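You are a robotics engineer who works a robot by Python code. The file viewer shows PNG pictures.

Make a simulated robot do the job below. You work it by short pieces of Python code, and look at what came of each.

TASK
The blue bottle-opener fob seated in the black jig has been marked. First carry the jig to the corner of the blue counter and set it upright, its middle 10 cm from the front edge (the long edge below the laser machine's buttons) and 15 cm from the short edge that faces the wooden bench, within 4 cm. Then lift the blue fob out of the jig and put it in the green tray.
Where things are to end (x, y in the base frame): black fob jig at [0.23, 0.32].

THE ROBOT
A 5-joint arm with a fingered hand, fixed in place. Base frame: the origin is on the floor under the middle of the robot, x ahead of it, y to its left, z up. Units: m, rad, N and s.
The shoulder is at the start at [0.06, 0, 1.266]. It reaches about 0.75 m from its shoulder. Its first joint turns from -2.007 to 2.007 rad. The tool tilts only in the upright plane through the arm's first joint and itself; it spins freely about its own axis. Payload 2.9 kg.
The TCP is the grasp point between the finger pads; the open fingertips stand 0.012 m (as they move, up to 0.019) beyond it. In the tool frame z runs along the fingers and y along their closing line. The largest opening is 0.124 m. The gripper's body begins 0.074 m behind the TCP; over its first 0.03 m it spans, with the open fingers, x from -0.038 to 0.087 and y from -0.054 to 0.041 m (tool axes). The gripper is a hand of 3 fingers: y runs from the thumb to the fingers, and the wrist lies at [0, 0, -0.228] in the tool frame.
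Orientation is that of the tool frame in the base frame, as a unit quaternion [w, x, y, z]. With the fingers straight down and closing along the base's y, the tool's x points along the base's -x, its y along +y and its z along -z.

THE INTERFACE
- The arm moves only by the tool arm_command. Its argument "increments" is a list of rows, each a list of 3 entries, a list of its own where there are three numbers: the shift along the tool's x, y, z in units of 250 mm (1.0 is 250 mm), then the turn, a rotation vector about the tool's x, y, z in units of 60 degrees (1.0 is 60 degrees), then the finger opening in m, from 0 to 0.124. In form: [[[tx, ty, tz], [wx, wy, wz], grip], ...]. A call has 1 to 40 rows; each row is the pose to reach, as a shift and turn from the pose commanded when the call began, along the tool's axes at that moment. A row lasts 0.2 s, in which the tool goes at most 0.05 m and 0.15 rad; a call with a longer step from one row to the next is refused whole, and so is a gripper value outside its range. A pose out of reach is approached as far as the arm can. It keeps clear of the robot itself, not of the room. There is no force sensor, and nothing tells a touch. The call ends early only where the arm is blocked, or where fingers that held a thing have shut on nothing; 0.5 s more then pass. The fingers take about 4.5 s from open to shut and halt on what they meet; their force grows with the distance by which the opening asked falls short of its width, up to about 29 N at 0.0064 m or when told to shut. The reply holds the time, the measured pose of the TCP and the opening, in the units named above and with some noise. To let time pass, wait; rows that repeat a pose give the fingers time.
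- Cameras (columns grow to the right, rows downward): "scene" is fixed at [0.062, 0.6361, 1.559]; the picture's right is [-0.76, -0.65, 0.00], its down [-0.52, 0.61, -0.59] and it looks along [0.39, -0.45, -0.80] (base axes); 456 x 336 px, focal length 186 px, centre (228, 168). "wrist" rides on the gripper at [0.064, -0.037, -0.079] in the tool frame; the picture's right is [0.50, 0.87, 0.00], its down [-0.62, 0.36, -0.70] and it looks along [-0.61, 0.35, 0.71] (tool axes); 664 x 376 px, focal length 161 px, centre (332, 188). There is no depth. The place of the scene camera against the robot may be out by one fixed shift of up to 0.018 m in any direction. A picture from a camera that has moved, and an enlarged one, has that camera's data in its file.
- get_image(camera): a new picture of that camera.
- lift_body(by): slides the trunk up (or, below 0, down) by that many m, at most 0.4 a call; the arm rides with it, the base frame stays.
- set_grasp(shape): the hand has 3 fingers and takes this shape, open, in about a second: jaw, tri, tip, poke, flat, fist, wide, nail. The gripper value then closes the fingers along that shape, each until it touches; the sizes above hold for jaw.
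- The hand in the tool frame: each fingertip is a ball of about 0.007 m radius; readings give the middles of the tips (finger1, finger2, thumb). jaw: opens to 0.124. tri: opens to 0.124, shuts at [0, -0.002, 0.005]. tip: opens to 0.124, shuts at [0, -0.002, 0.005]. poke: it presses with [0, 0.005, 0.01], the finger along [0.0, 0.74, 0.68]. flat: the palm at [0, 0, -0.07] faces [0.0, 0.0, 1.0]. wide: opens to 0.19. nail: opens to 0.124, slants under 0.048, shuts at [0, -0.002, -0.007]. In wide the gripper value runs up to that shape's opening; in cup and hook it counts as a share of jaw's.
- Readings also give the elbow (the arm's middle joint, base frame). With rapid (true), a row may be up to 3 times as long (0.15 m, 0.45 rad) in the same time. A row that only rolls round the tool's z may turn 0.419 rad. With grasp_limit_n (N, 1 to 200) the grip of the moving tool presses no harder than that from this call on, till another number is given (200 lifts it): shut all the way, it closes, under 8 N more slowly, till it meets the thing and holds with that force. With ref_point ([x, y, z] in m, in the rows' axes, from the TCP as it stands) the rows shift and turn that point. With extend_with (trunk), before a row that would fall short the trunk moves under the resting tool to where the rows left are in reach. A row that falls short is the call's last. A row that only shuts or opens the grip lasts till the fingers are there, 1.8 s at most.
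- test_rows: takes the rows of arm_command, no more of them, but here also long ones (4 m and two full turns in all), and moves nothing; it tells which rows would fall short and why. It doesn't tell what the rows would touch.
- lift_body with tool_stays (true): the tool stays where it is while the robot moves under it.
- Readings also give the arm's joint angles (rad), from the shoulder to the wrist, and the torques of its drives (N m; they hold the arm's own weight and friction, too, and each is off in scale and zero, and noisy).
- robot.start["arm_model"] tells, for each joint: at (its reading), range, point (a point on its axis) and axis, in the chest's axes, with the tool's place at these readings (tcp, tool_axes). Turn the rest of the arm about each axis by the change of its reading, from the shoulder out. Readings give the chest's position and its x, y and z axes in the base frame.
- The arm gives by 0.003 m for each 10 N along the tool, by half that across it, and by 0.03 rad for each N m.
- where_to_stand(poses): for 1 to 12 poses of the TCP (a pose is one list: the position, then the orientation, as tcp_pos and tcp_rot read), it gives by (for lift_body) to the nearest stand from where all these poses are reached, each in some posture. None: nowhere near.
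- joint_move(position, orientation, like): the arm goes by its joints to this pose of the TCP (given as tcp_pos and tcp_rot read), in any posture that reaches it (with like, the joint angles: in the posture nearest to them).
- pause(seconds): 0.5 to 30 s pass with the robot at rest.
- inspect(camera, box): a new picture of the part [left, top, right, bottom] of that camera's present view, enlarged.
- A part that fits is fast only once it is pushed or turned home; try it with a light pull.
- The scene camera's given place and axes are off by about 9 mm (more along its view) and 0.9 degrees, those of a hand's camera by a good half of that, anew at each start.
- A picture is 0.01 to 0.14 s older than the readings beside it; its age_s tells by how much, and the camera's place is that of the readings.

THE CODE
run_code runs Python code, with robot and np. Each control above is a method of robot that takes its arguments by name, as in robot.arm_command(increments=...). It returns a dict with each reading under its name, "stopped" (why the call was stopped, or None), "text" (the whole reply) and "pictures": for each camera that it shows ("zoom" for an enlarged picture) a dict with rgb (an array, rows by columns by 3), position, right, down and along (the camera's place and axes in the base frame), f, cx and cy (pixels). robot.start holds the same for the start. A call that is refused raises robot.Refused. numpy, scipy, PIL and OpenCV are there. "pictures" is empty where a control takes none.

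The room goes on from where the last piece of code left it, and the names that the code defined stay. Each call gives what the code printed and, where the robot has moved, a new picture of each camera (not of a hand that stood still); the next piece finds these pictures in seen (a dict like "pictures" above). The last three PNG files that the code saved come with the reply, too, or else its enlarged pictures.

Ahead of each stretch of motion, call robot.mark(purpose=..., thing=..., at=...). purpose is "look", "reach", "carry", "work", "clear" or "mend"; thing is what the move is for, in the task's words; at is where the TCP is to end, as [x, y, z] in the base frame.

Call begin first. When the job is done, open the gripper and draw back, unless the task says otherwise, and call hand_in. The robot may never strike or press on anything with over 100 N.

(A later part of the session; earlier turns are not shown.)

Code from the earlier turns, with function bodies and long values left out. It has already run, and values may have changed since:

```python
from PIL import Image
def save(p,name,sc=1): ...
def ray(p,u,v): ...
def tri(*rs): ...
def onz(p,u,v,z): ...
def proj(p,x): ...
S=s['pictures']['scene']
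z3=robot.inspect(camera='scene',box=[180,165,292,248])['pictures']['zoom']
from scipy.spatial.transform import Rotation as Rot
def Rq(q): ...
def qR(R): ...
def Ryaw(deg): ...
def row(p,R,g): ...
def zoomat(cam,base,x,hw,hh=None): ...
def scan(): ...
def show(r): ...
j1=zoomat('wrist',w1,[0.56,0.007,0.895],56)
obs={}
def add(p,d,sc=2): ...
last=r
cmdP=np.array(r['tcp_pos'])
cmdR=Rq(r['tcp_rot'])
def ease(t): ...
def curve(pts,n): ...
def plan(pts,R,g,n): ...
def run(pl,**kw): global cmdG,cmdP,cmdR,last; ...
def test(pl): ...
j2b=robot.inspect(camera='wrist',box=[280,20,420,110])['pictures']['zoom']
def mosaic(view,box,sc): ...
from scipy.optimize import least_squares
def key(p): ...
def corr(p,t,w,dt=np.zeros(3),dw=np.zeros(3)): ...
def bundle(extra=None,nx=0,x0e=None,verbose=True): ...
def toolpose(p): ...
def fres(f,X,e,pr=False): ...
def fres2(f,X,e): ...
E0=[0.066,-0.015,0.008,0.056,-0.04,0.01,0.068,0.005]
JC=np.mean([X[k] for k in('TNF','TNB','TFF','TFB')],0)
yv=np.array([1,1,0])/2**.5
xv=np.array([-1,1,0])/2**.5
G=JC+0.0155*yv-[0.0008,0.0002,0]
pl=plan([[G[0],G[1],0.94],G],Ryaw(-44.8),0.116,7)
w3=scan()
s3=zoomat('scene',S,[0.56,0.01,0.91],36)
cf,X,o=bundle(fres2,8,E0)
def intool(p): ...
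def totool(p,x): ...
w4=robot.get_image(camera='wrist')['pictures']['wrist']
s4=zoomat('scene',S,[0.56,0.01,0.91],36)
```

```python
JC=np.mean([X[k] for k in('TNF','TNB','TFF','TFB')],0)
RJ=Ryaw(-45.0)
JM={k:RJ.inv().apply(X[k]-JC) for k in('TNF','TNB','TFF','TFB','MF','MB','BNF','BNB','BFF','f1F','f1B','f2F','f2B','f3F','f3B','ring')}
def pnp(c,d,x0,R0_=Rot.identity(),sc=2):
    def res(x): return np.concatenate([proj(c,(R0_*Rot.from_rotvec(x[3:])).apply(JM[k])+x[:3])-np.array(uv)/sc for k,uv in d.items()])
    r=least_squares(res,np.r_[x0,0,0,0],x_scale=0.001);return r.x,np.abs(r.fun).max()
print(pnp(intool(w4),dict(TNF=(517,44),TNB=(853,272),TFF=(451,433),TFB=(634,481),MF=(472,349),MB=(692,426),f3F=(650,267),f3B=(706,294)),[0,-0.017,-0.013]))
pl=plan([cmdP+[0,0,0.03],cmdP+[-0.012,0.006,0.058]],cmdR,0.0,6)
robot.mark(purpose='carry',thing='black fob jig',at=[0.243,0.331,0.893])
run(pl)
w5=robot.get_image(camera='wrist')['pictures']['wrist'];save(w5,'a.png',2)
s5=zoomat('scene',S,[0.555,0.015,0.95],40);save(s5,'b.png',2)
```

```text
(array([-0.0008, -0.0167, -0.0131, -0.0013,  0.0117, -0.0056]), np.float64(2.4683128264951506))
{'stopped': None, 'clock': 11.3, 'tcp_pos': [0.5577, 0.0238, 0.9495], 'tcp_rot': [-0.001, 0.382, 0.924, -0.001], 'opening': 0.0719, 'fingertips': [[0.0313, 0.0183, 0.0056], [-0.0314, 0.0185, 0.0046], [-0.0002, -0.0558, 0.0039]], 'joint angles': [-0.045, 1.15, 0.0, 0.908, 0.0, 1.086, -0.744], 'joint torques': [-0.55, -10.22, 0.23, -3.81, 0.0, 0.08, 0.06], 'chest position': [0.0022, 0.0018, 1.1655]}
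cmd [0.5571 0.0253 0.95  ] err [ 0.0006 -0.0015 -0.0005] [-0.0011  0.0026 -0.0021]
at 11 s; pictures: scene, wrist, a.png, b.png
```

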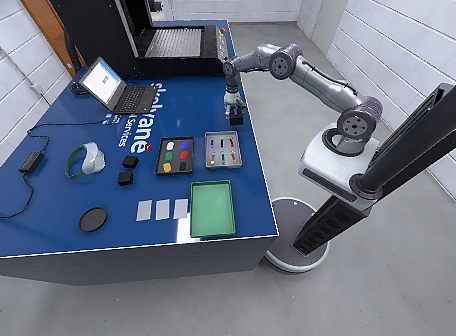

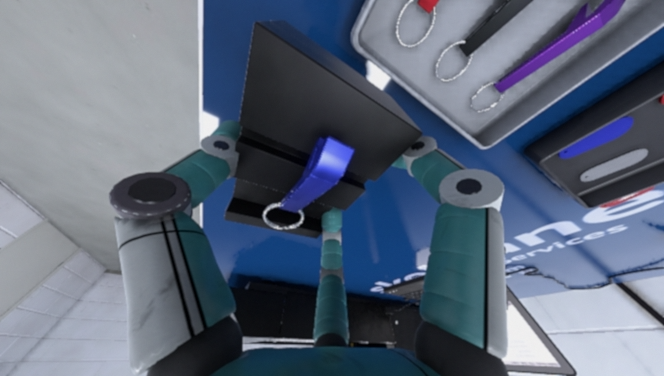

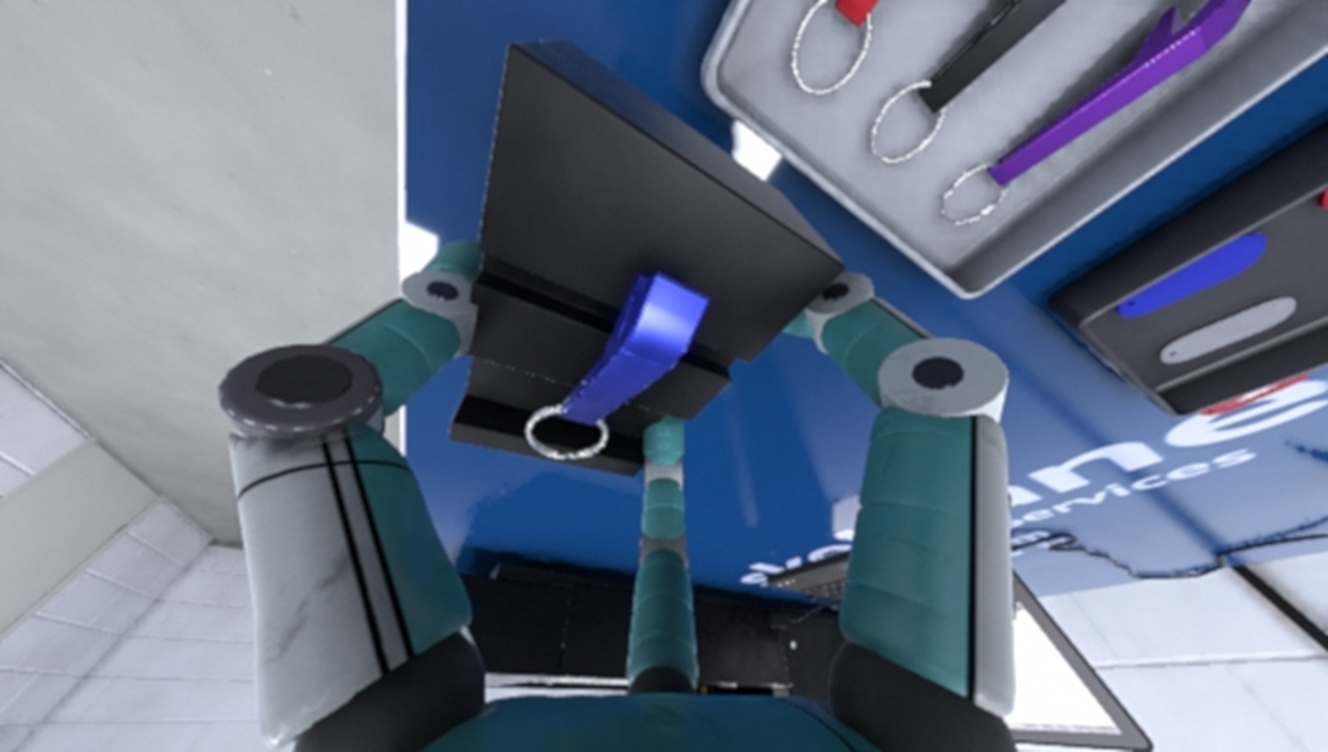

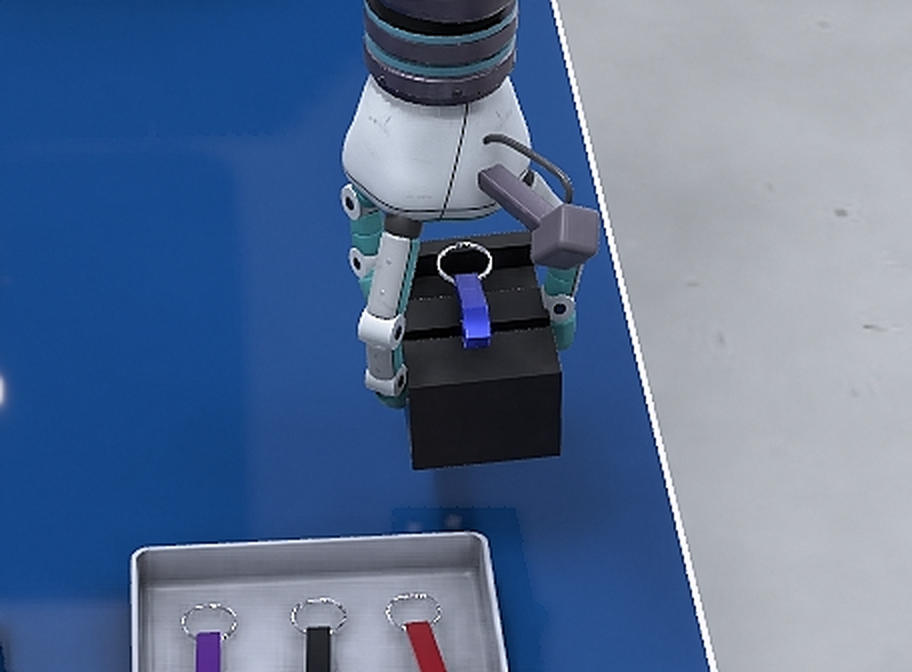

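```python
print(pnp(intool(w5),dict(TNF=(509,43),TNB=(843,264),TFF=(447,437),TFB=(632,475),MF=(469,354),MB=(691,420),BNF=(571,40)),[0,-0.017,-0.013]))
import time
time.sleep(1.0)
w6=robot.get_image(camera='wrist')['pictures']['wrist'];save(w6,'a.png',2)
j6=robot.inspect(camera='wrist',box=[200,10,450,250])['pictures']['zoom'];save(j6,'b.png',2)
s6=zoomat('scene',S,[0.555,0.015,0.95],40);save(s6,'c.png',2)
```

```text
(array([-0.0008, -0.0171, -0.0124,  0.0587,  0.0022, -0.0065]), np.float64(2.96987579357625))
at 11 s; pictures: a.png, b.png, c.png
```

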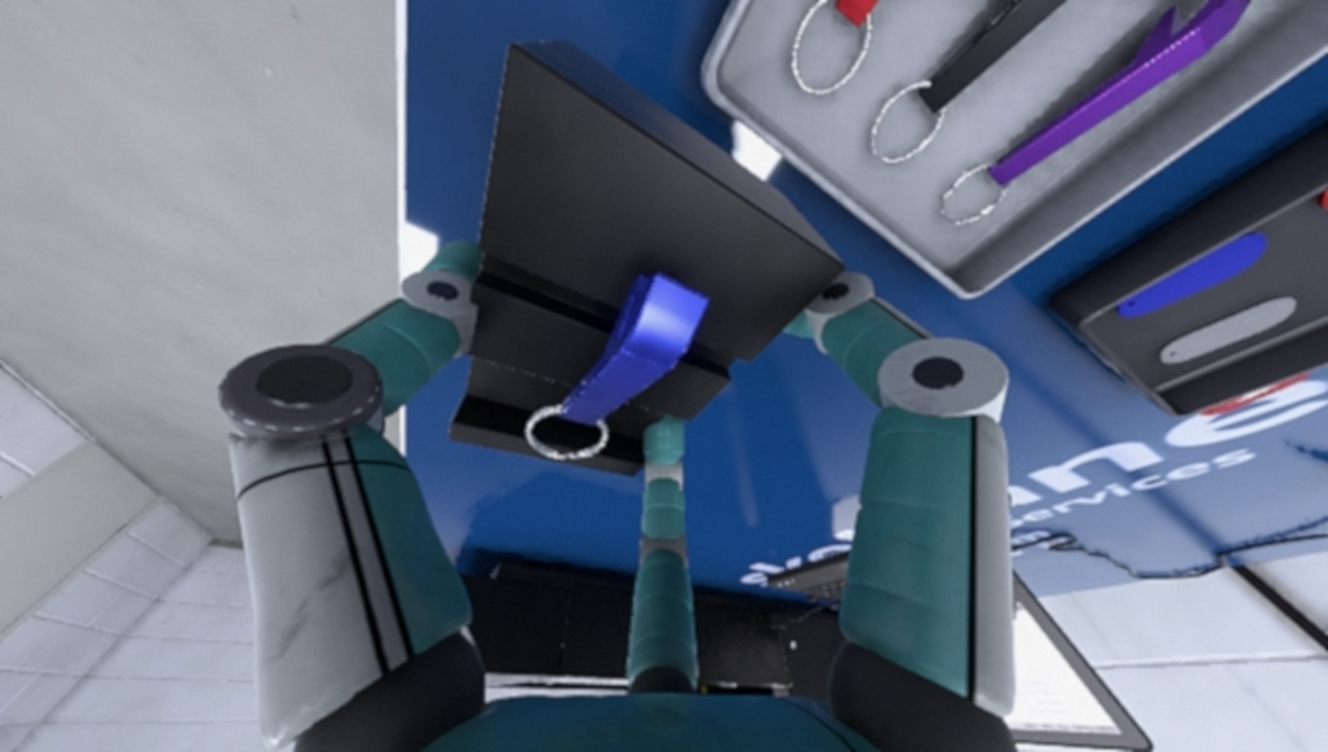

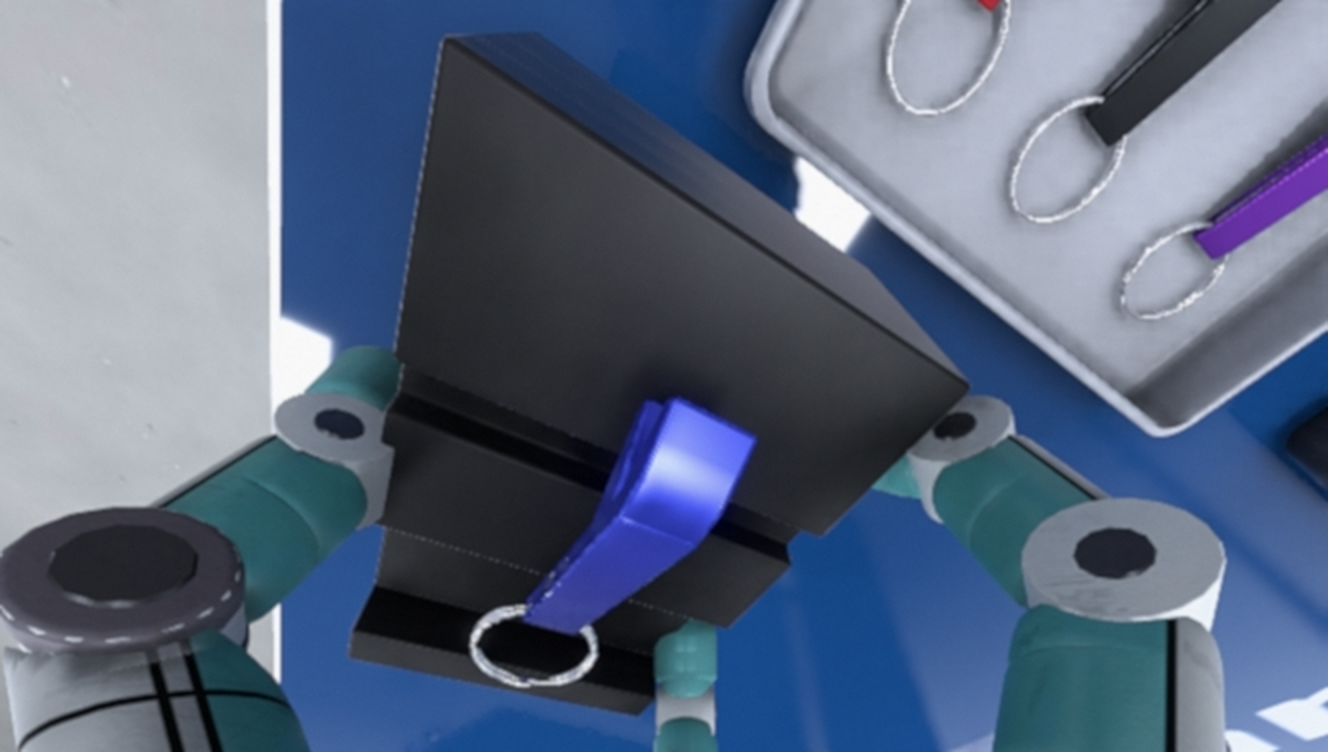

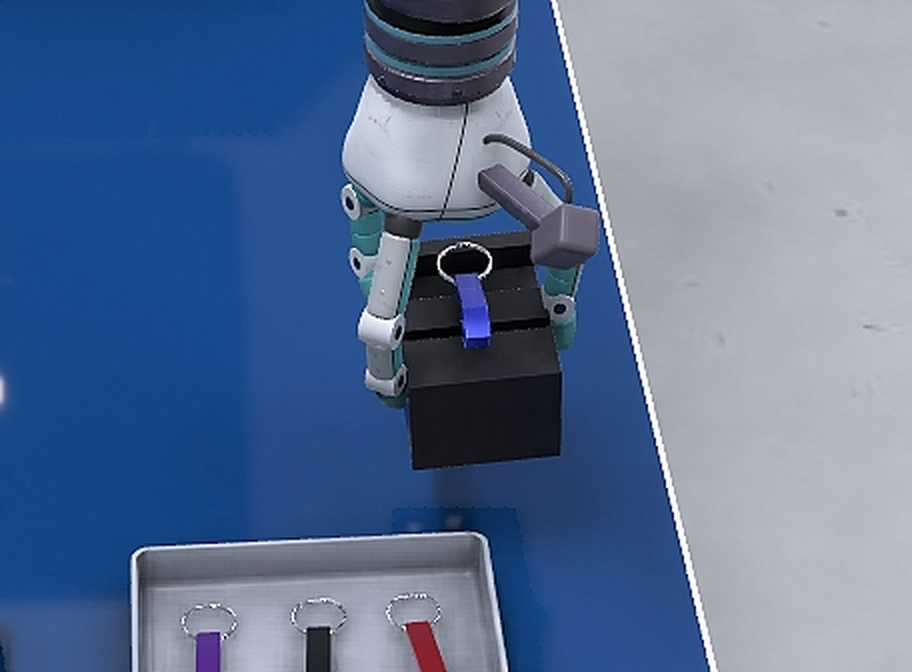

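```python
for uv in [(452,535),(410,140)]:
    x=onz(cf(z3),uv[0]/2,uv[1]/2,0.884);print('green rim',x,x@yv)
print('corner',X['C'],X['C']@yv,X['C']@xv)
TGT=np.array([0.231,0.318,0]);print('tgt',TGT@yv,TGT@xv)
G=TGT+0.018*yv;G[2]=0.915
pl=plan([[0.52,0.062,0.962],[G[0]+0.05,G[1]-0.05,0.962],[G[0],G[1],0.955],G],cmdR,0.0,22)
test(pl)
run(pl)
w7=scan();save(w7,'a.png',2)
s7=zoomat('scene',S,[0.24,0.33,0.9],70);save(s7,'b.png',2)
```

```text
green rim [0.1843 0.4505 0.884 ] 0.44885179884402987
green rim [0.3278 0.3085 0.884 ] 0.44989176467947534
corner [0.0616 0.356  0.8617] 0.29524064876932293 0.20818421211178303
tgt 0.3882016228714146 0.06151828996322961
every row is in reach
fingertips at the last pose, as now bent (base frame): [[0.235, 0.365, 0.911], [0.281, 0.321, 0.911], [0.206, 0.291, 0.912]]
{'stopped': None, 'clock': 17.1, 'tcp_pos': [0.2445, 0.3298, 0.9154], 'tcp_rot': [0.001, 0.381, 0.924, -0.002], 'opening': 0.0725, 'fingertips': [[0.0328, 0.0176, 0.0036], [-0.0331, 0.0189, 0.0034], [-0.0002, -0.0558, 0.0039]], 'joint angles': [-1.058, 0.862, 0.0, 1.812, 0.0, 0.468, 0.267], 'joint torques': [0.08, -8.08, 0.04, -2.14, -0.01, -0.02, 0.0], 'chest position': [-0.0001, 0.0032, 1.1662]}
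cmd [0.2437 0.3307 0.915 ] err [ 0.0008 -0.0009  0.0004] [-0.0045 -0.0003 -0.0003]
at 17 s; pictures: scene, wrist, a.png, b.png
```

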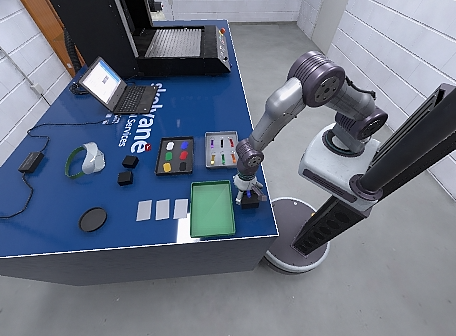

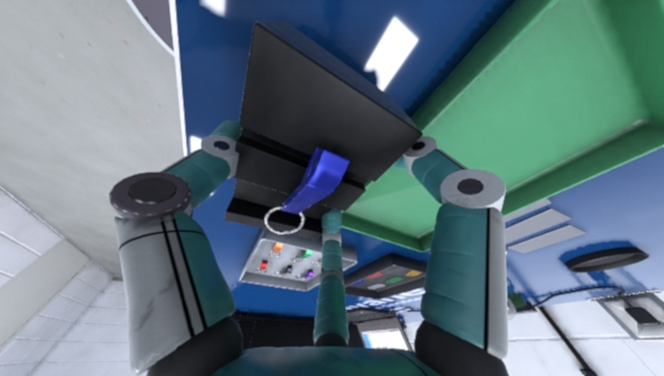

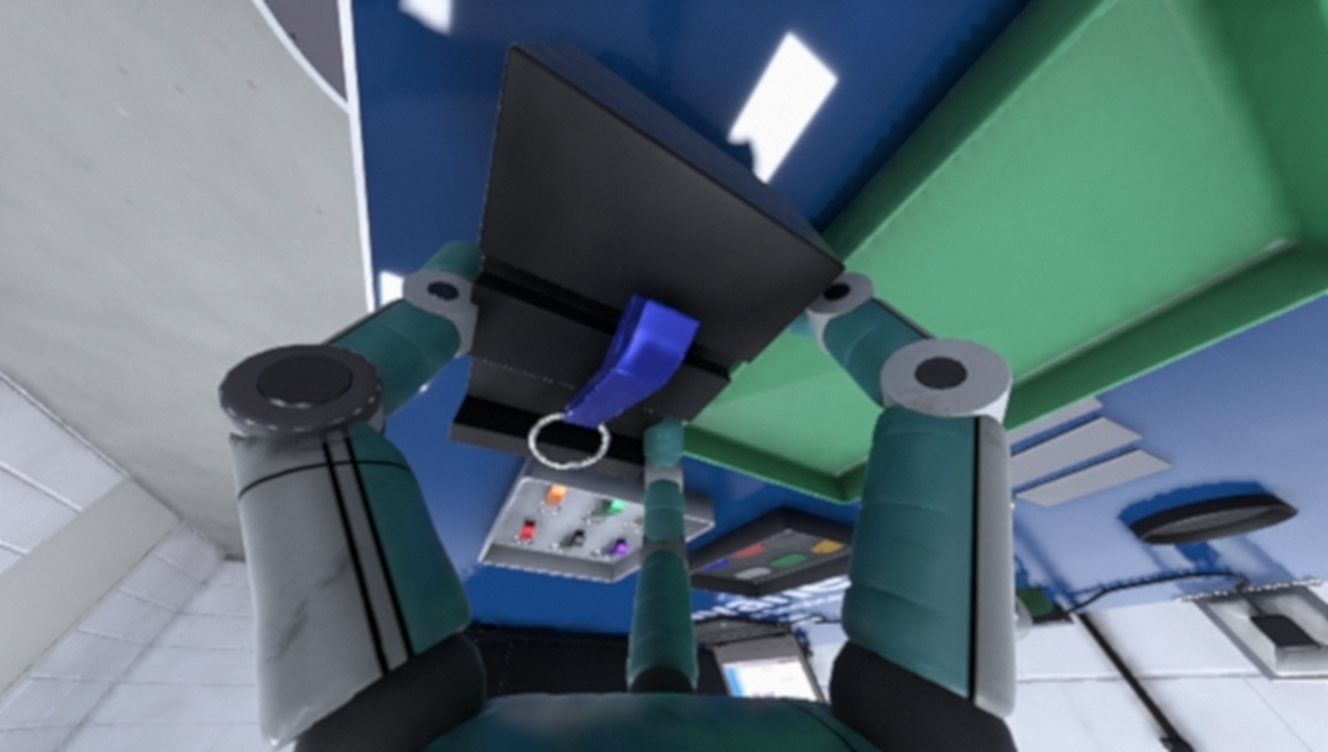

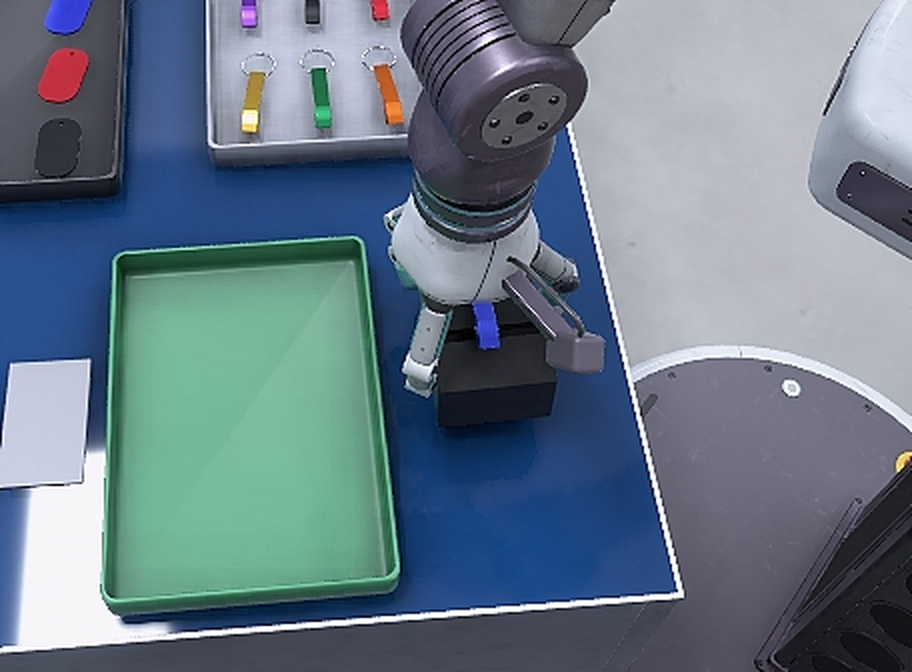

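```python
ZC=0.8617
for uv in [(337,0),(360,230)]:
    x=onz(cf(w7),uv[0]/2,uv[1]/2,ZC);print('front edge',x,x@yv)
x=onz(cf(w7),930/2,120/2,ZC);print('tray foot',x@yv)
x,e=pnp(intool(w7),dict(TNF=(510,45),TNB=(845,266),TFF=(448,438),TFB=(632,476),MF=(469,355),MB=(692,421),BNF=(571,41)),[0,-0.017,-0.013]);print(x,e)
P,R=toolpose(w7);Rj=Rot.from_rotvec(x[3:])
for c in [[0,0,0.0225],[.05,.0325,.045],[.05,-.0325,.045],[-.05,.0325,.045]]:
    b=P+R.apply(x[:3]+Rj.apply(c));print(b,b@yv,b@xv)
j7=robot.inspect(camera='wrist',box=[230,130,400,245])['pictures']['zoom'];save(j7,'a.png',2)
```

```text
front edge [0.1478 0.2682 0.8617] 0.29413725624065357
front edge [0.1953 0.2209 0.8617] 0.2943201617081362
tray foot 0.45226255558454836
[-0.0009 -0.0168 -0.0128  0.0588  0.0037 -0.0066] 2.7121219325776735
[0.232  0.3166 0.9066] 0.38794283735410806 0.05985652082754138
[0.218  0.3739 0.8823] 0.4185113143117995 0.11020327511453341
[0.1726 0.3275 0.8862] 0.35363491853407114 0.10954671255581681
[0.2894 0.3039 0.8821] 0.41951385244803285 0.010208420464278539
at 17 s; pictures: a.png
```

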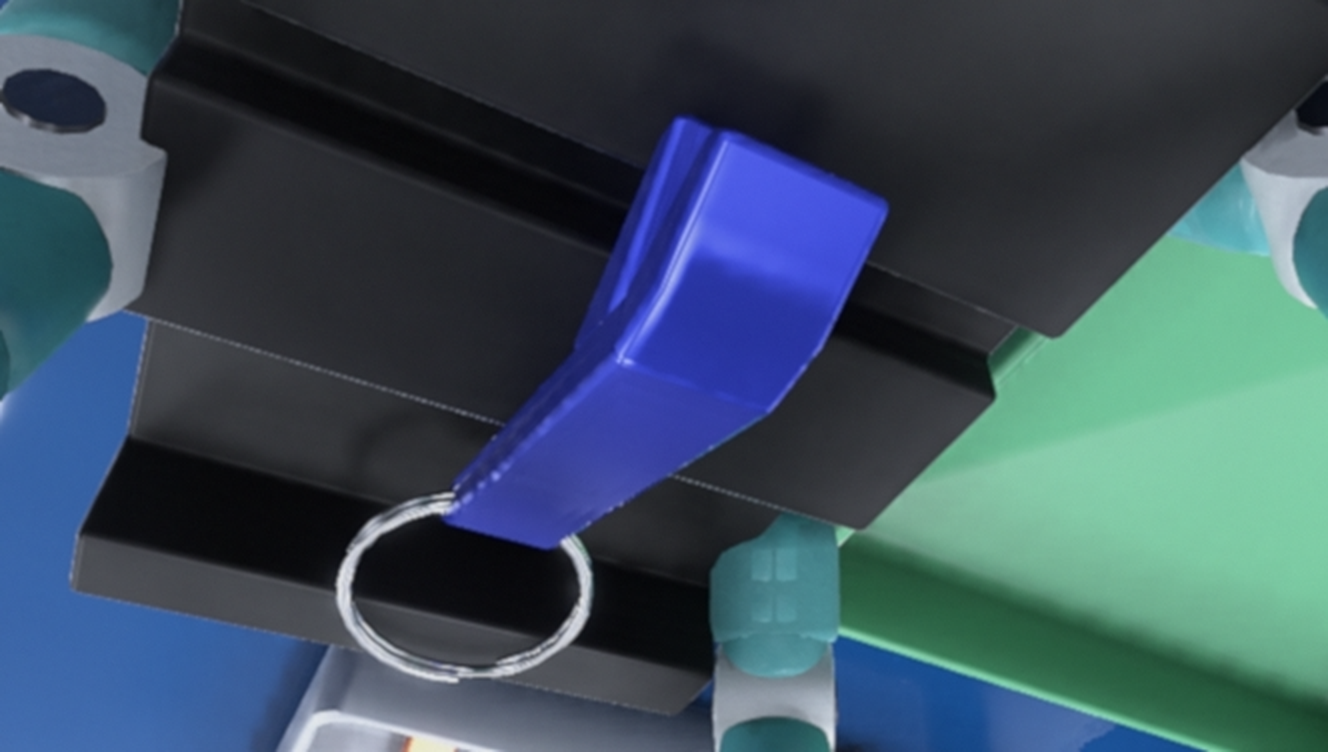

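```python
G=cmdP+0.003*yv;G[2]=0.8925
pl=plan([G],cmdR,0.0,6)
robot.mark(purpose='carry',thing='black fob jig',at=list(map(float,G)))
run(pl)
w8=robot.get_image(camera='wrist')['pictures']['wrist'];save(w8,'a.png',2)
s8=zoomat('scene',S,[0.235,0.32,0.9],38);save(s8,'b.png',2)
```

```text
{'stopped': None, 'clock': 18.8, 'tcp_pos': [0.2464, 0.3318, 0.8944], 'tcp_rot': [0.001, 0.381, 0.924, -0.001], 'opening': 0.0725, 'fingertips': [[0.0328, 0.0176, 0.0036], [-0.0331, 0.0189, 0.0034], [-0.0002, -0.0558, 0.0039]], 'joint angles': [-1.054, 0.927, 0.0, 1.787, 0.0, 0.428, 0.265], 'joint torques': [-0.12, -7.77, 0.26, -1.37, 0.04, 0.08, 0.02], 'chest position': [-0.0003, 0.0029, 1.1662]}
cmd [0.2458 0.3328 0.8925] err [ 0.0006 -0.001   0.0019] [-0.0026 -0.0011 -0.0003]
at 19 s; pictures: scene, wrist, a.png, b.png
```

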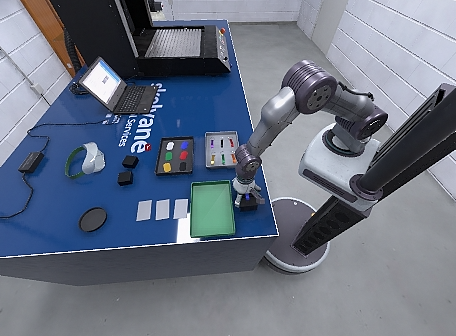

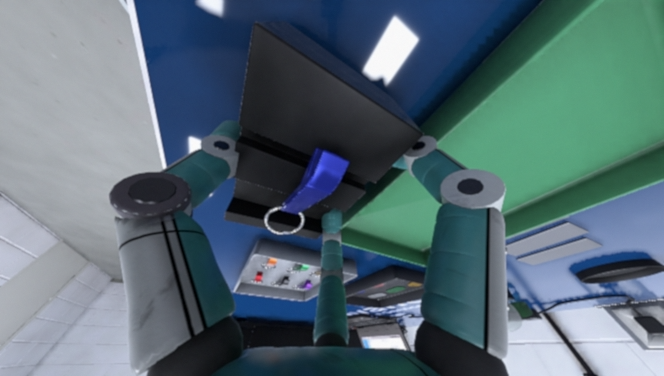

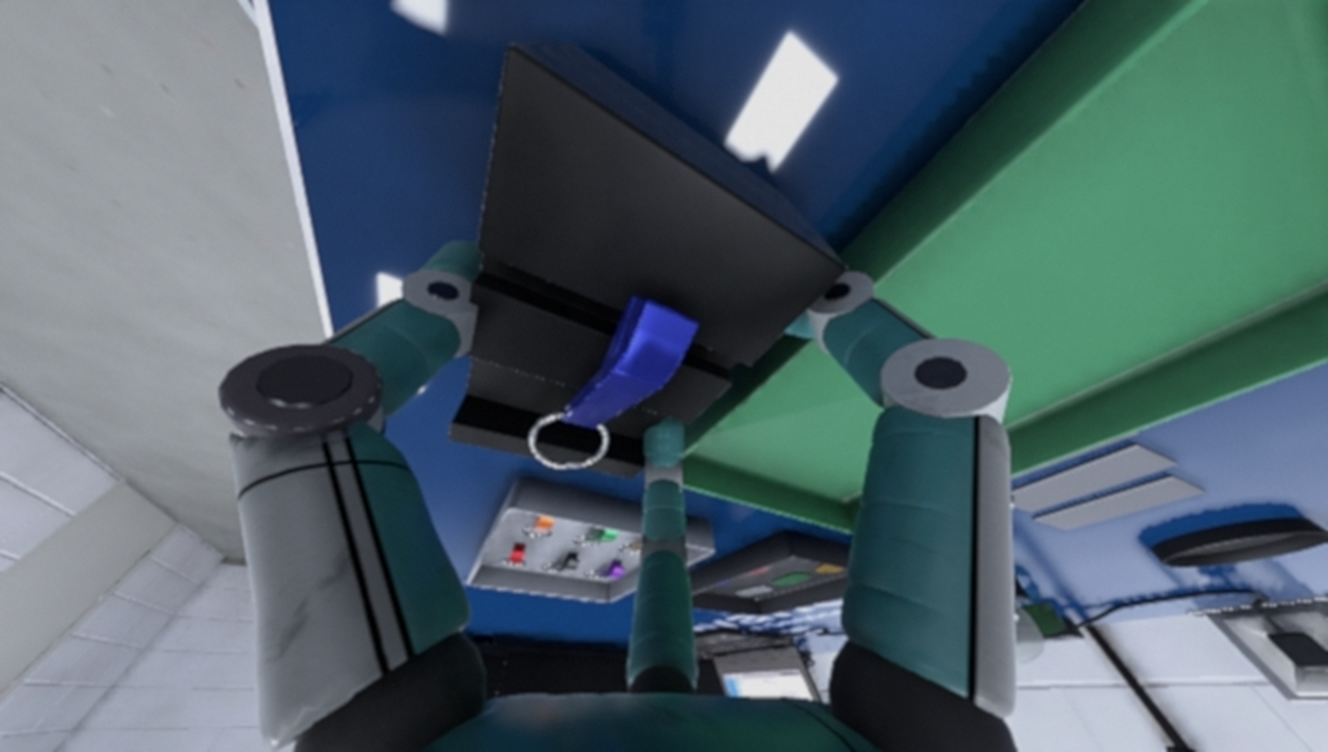

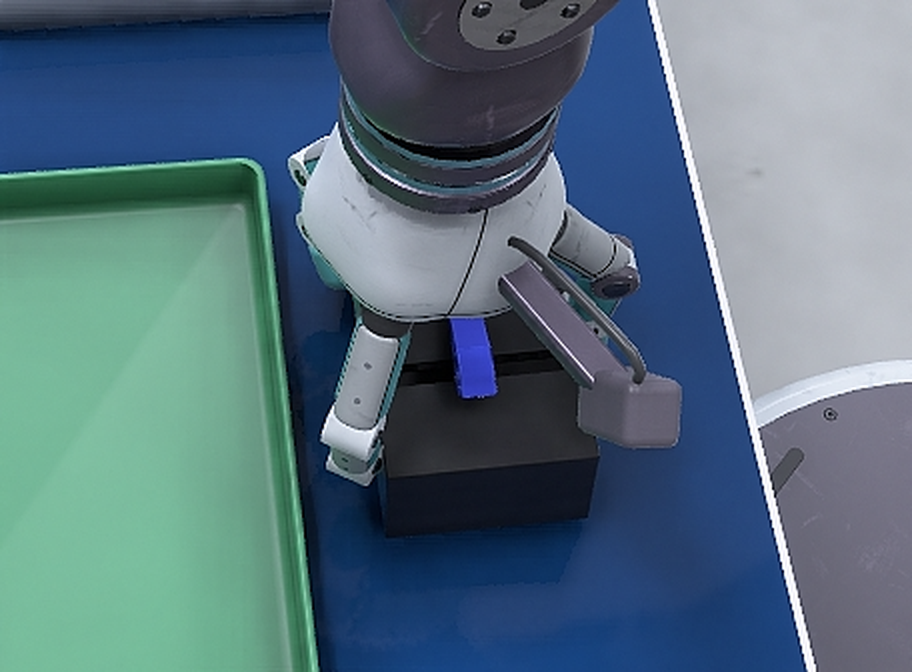

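```python
G=cmdP-[0,0,0.0015]
pl=[(G,cmdR,g) for g in (0.066,0.070,0.074,0.080,0.088,0.096,0.104,0.110)]
robot.mark(purpose='clear',thing='black fob jig',at=list(map(float,G)))
run(pl)
w9=scan();save(w9,'a.png',2)
s9=zoomat('scene',S,[0.235,0.32,0.9],38);save(s9,'b.png',2)
# side profile of the fob from the earlier oblique picture
import cv2
def rect(p,O,a,b,ra,rb,pp=10000):
    A,B=np.meshgrid(np.arange(ra[0],ra[1],1/pp),np.arange(rb[1],rb[0],-1/pp))
    d=O+A[...,None]*a+B[...,None]*b-p['position'];w=d@p['along']
    u=(p['cx']+p['f']*(d@p['right'])/w-.5).astype(np.float32);v=(p['cy']+p['f']*(d@p['down'])/w-.5).astype(np.float32)
    im=cv2.remap(np.asarray(p['rgb']).astype(np.uint8),u,v,cv2.INTER_CUBIC)
    im=(255*(im/255)**0.7).astype(np.uint8)
    for t in np.arange(np.ceil(ra[0]*100),ra[1]*100): 
        c=int((t/100-ra[0])*pp);im[::4,min(c,im.shape[1]-1)]=(255,255,0);cv2.putText(im,'%d'%(t*10),(c+2,12),0,.4,(255,255,0))
    for t in np.arange(np.ceil(rb[0]*100),rb[1]*100):
        c=int((rb[1]-t/100)*pp);im[min(c,im.shape[0]-1),::4]=(255,255,0);cv2.putText(im,'%d'%(t*10),(2,c-2),0,.4,(255,255,0))
    return im
Image.fromarray(rect(cf(j1),JC-0.005*yv,xv,np.array([0,0,1.]),(-0.06,0.06),(-0.02,0.035))).save('c.png')
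```

```text
{'stopped': None, 'clock': 22.2, 'tcp_pos': [0.248, 0.3313, 0.8906], 'tcp_rot': [0.001, 0.38, 0.925, -0.001], 'opening': 0.1076, 'fingertips': [[0.0544, 0.0312, 0.0045], [-0.0541, 0.0312, 0.0047], [0.0004, -0.061, 0.0038]], 'joint angles': [-1.054, 0.934, 0.0, 1.785, 0.0, 0.419, 0.264], 'joint torques': [-0.12, -7.97, 0.08, -2.02, 0.0, -0.01, 0.02], 'chest position': [-0.0002, 0.0031, 1.1662]}
cmd [0.2458 0.3328 0.891 ] err [ 0.0022 -0.0015 -0.0004] [-0.0026 -0.0011  0.0023]
at 22 s; pictures: scene, wrist, a.png, b.png, c.png
```

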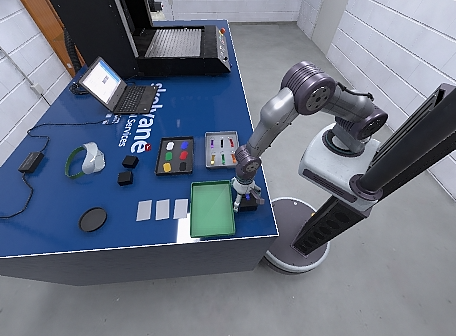

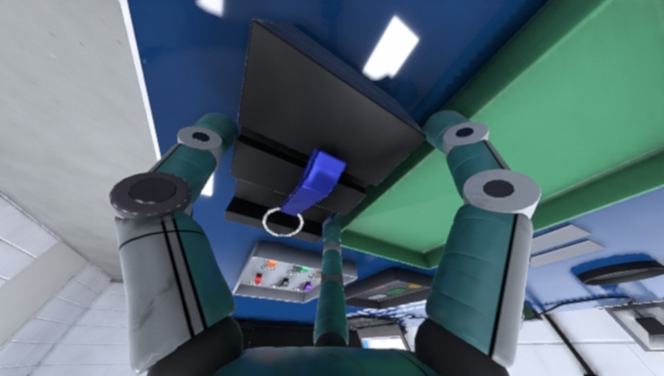

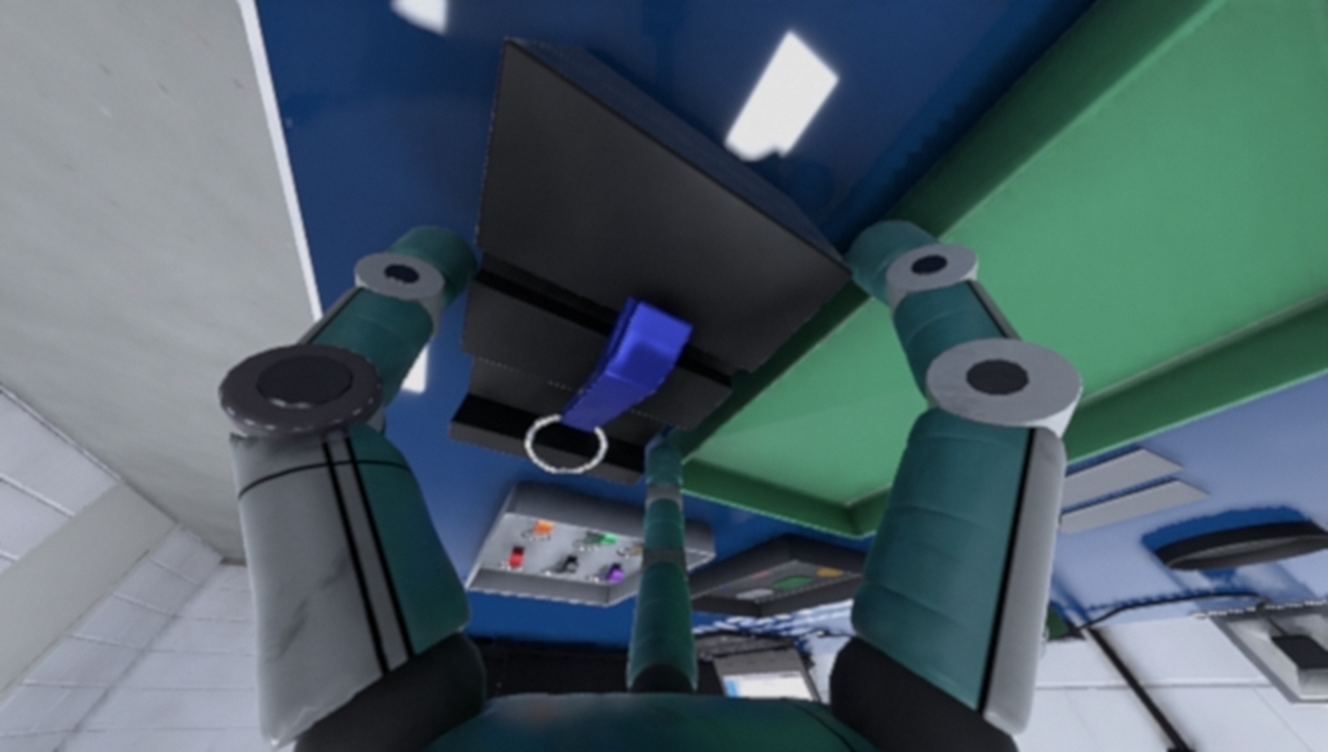

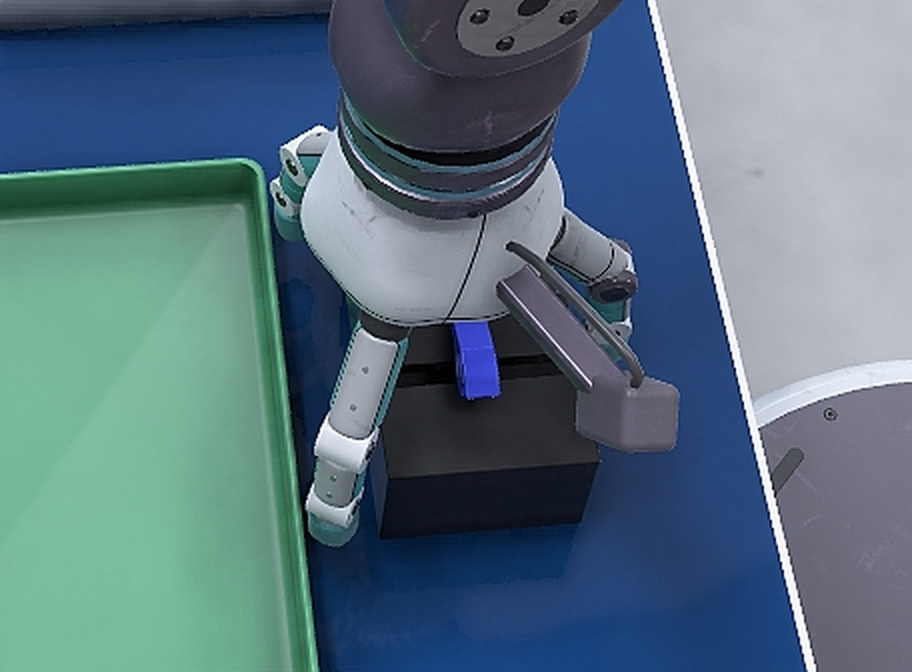

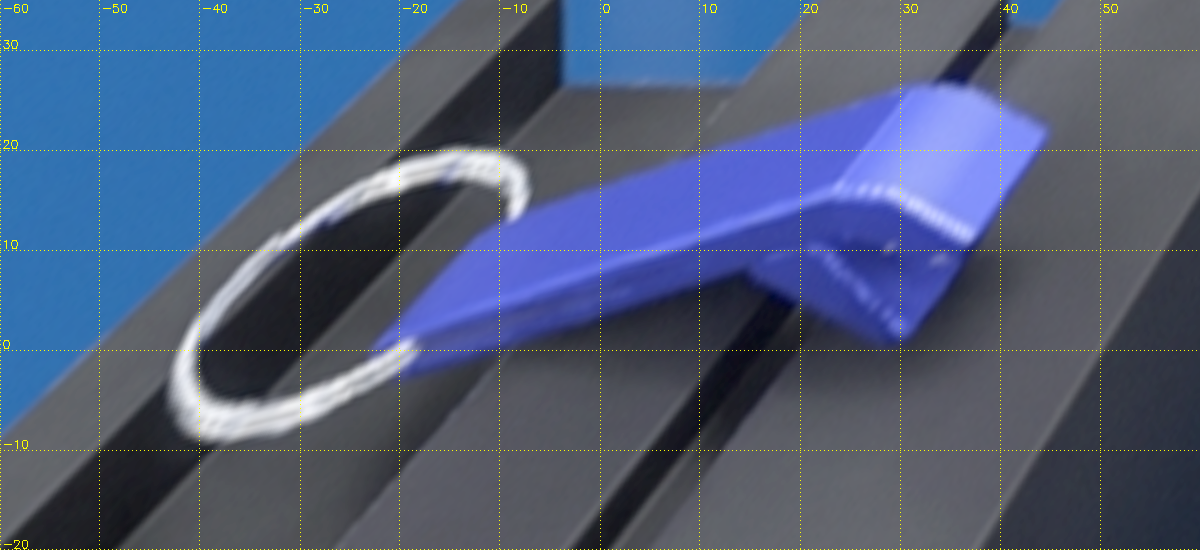

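```python
x,e=pnp(intool(w9),dict(TNF=(504,37),TNB=(853,271),TFF=(446,437),TFB=(632,484),MF=(461,349),MB=(692,430),BNF=(574,43)),[0,-0.017,-0.013]);print(x,e)
P,R=toolpose(w9);print(P)
J2=P+R.apply(x[:3]);print('jig top centre',J2,J2@yv-0.2943,0.2082-J2@xv)
j9=robot.inspect(camera='wrist',box=[230,130,400,245])['pictures']['zoom'];save(j9,'a.png',2)
s9=zoomat('scene',S,[0.225,0.33,0.91],20);save(s9,'b.png',2)
```

```text
[-0.0004 -0.0176 -0.0147  0.0089  0.0038 -0.0071] 0.8509947676861316
[0.247 0.332 0.892]
jig top centre [0.2348 0.3192 0.9067] 0.09749200163112887 0.14851654273547116
at 22 s; pictures: a.png, b.png
```

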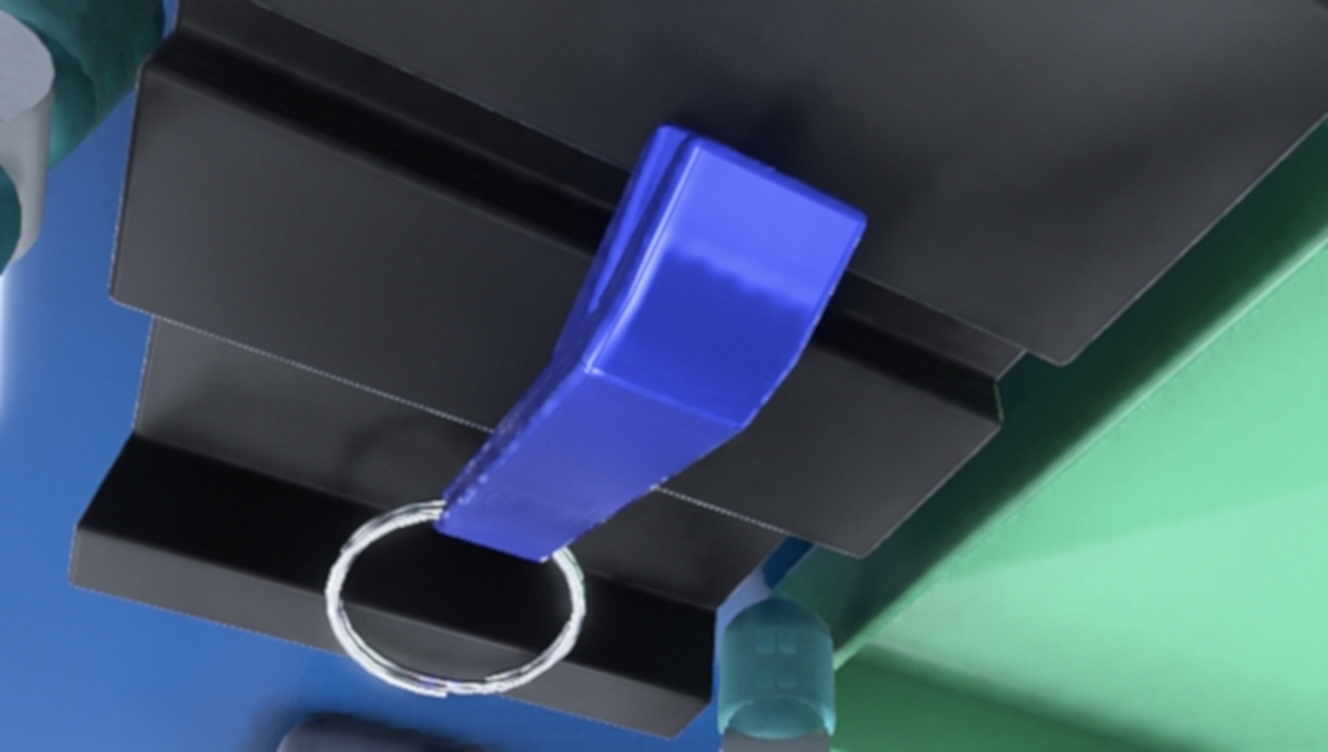

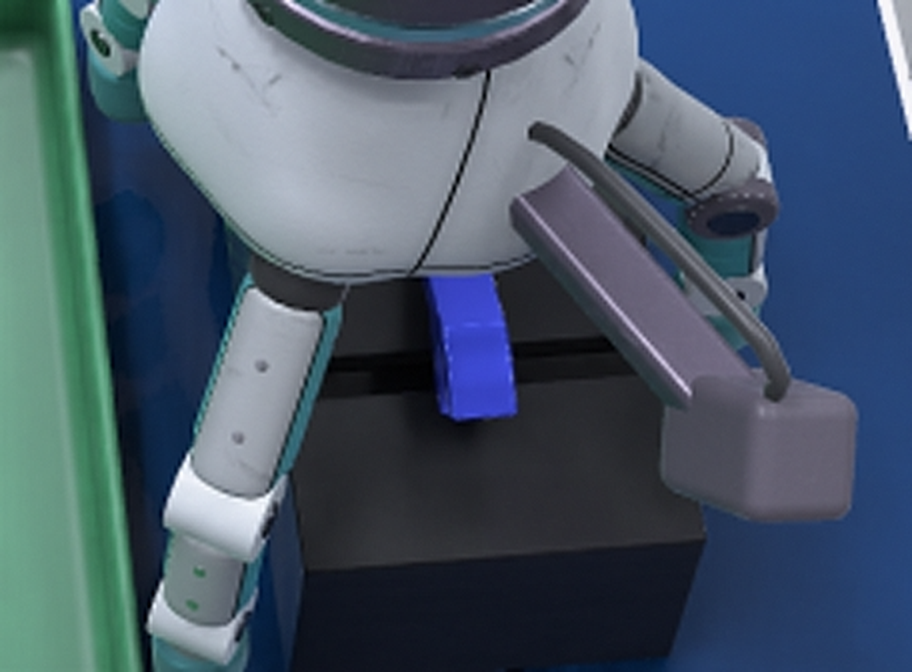

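```python
xj=x
xf,e=pnp(intool(j9),dict(f1F=(434,526),f1B=(543,562),f2F=(588,368),f2B=(744,429),f3F=(692,138),f3B=(868,216)),xj[:3]);print(xf,e)
for k in('f1F','f1B','f2F','f2B','f3F','f3B'): print(k,Rot.from_rotvec(xf[3:]).apply(JM[k])+xf[:3]-xj[:3],JM[k])
def ony(c,u,v,y):
    o_,d=ray(c,u,v);return o_+d*(y-o_[1])/d[1]
for uv,sg in [((434,526),-1),((543,562),1),((588,368),-1),((744,429),1),((692,138),-1),((868,216),1),((660,125),-1)]:
    print(ony(intool(j9),uv[0]/2,uv[1]/2,xj[1]+0.001+sg*0.0051)-xj[:3])
F=J2+0.006*xv+0.006*yv-[0.0012,-0.001,0];F[2]=0.927
top=cmdP-0.002*yv;top[2]=0.936
Pp,_=curve([cmdP,top,F+[0,0,0.008],F],400)
L=np.r_[0,np.cumsum(np.linalg.norm(np.diff(Pp,axis=0),axis=1))];print(L[-1])
ss=np.r_[0.005,0.015,0.026,0.035,0.041,np.linspace(0.044,L[-1],11)]
gs=np.r_[[0.11]*4,np.linspace(0.105,0.044,12)]
pl=[(np.array([np.interp(t,L,Pp[:,i]) for i in range(3)]),cmdR,g) for t,g in zip(ss,gs)]
for p,_,g in pl: print(p,round(g,3))
robot.mark(purpose='reach',thing='blue bottle-opener fob',at=list(map(float,F)))
run(pl)
w10=robot.get_image(camera='wrist')['pictures']['wrist']
j10=robot.inspect(camera='wrist',box=[220,20,460,220])['pictures']['zoom'];save(j10,'a.png',2)
s10=zoomat('scene',S,[0.235,0.32,0.92],38);save(s10,'b.png',2)
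```

```text
[-0.0058 -0.0162 -0.0138  0.0336  0.0597 -0.0185] 3.4705955076299517
f1F [-0.0285 -0.0029  0.0027] [-0.0231 -0.0048  0.0006]
f1B [-0.0282  0.0076  0.0027] [-0.023   0.0058  0.0002]
f2F [ 0.0164 -0.0028 -0.0152] [ 0.0228 -0.0043 -0.0146]
f2B [ 0.0174  0.0064 -0.0172] [ 0.0237  0.0048 -0.0169]
f3F [ 0.0308 -0.0038 -0.0116] [ 0.0369 -0.0049 -0.0101]
f3B [ 0.0313  0.0064 -0.0118] [ 0.0372  0.0053 -0.0107]
[-0.0209 -0.0041 -0.0025]
[-0.0212  0.0061 -0.0025]
[ 0.0202 -0.0041 -0.0193]
[ 0.0183  0.0061 -0.0175]
[ 0.0316 -0.0041 -0.0131]
[ 0.032   0.0061 -0.0131]
[ 0.0261 -0.0041 -0.0039]
0.05752477129307795
[0.2457 0.3327 0.896 ] 0.11
[0.2452 0.3323 0.906 ] 0.11
[0.2444 0.3319 0.9169] 0.11
[0.2432 0.3314 0.9258] 0.11
[0.2419 0.3309 0.9317] 0.105
[0.2407 0.3305 0.9344] 0.099
[0.2398 0.3303 0.9353] 0.094
[0.2385 0.33   0.9354] 0.088
[0.2373 0.3296 0.9351] 0.083
[0.2361 0.3294 0.9344] 0.077
[0.2352 0.3291 0.9334] 0.072
[0.2345 0.329  0.9323] 0.066
[0.2341 0.3288 0.931 ] 0.061
[0.2338 0.3288 0.9297] 0.055
[0.2337 0.3287 0.9284] 0.05
[0.2336 0.3287 0.927 ] 0.044
{'stopped': None, 'clock': 25.9, 'tcp_pos': [0.2337, 0.3278, 0.9281], 'tcp_rot': [0.001, 0.38, 0.925, -0.001], 'opening': 0.0539, 'fingertips': [[0.0242, 0.0149, 0.0055], [-0.0244, 0.0134, 0.0053], [0.0006, -0.0387, 0.0054]], 'joint angles': [-1.079, 0.813, 0.0, 1.855, 0.0, 0.471, 0.29], 'joint torques': [-0.11, -7.89, 0.13, -2.12, 0.03, 0.07, 0.0], 'chest position': [-0.0003, 0.003, 1.1662]}
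cmd [0.2336 0.3287 0.927 ] err [ 0.0001 -0.0009  0.0011] [-0.0026 -0.0011  0.0023]
at 26 s; pictures: scene, wrist, a.png, b.png
```

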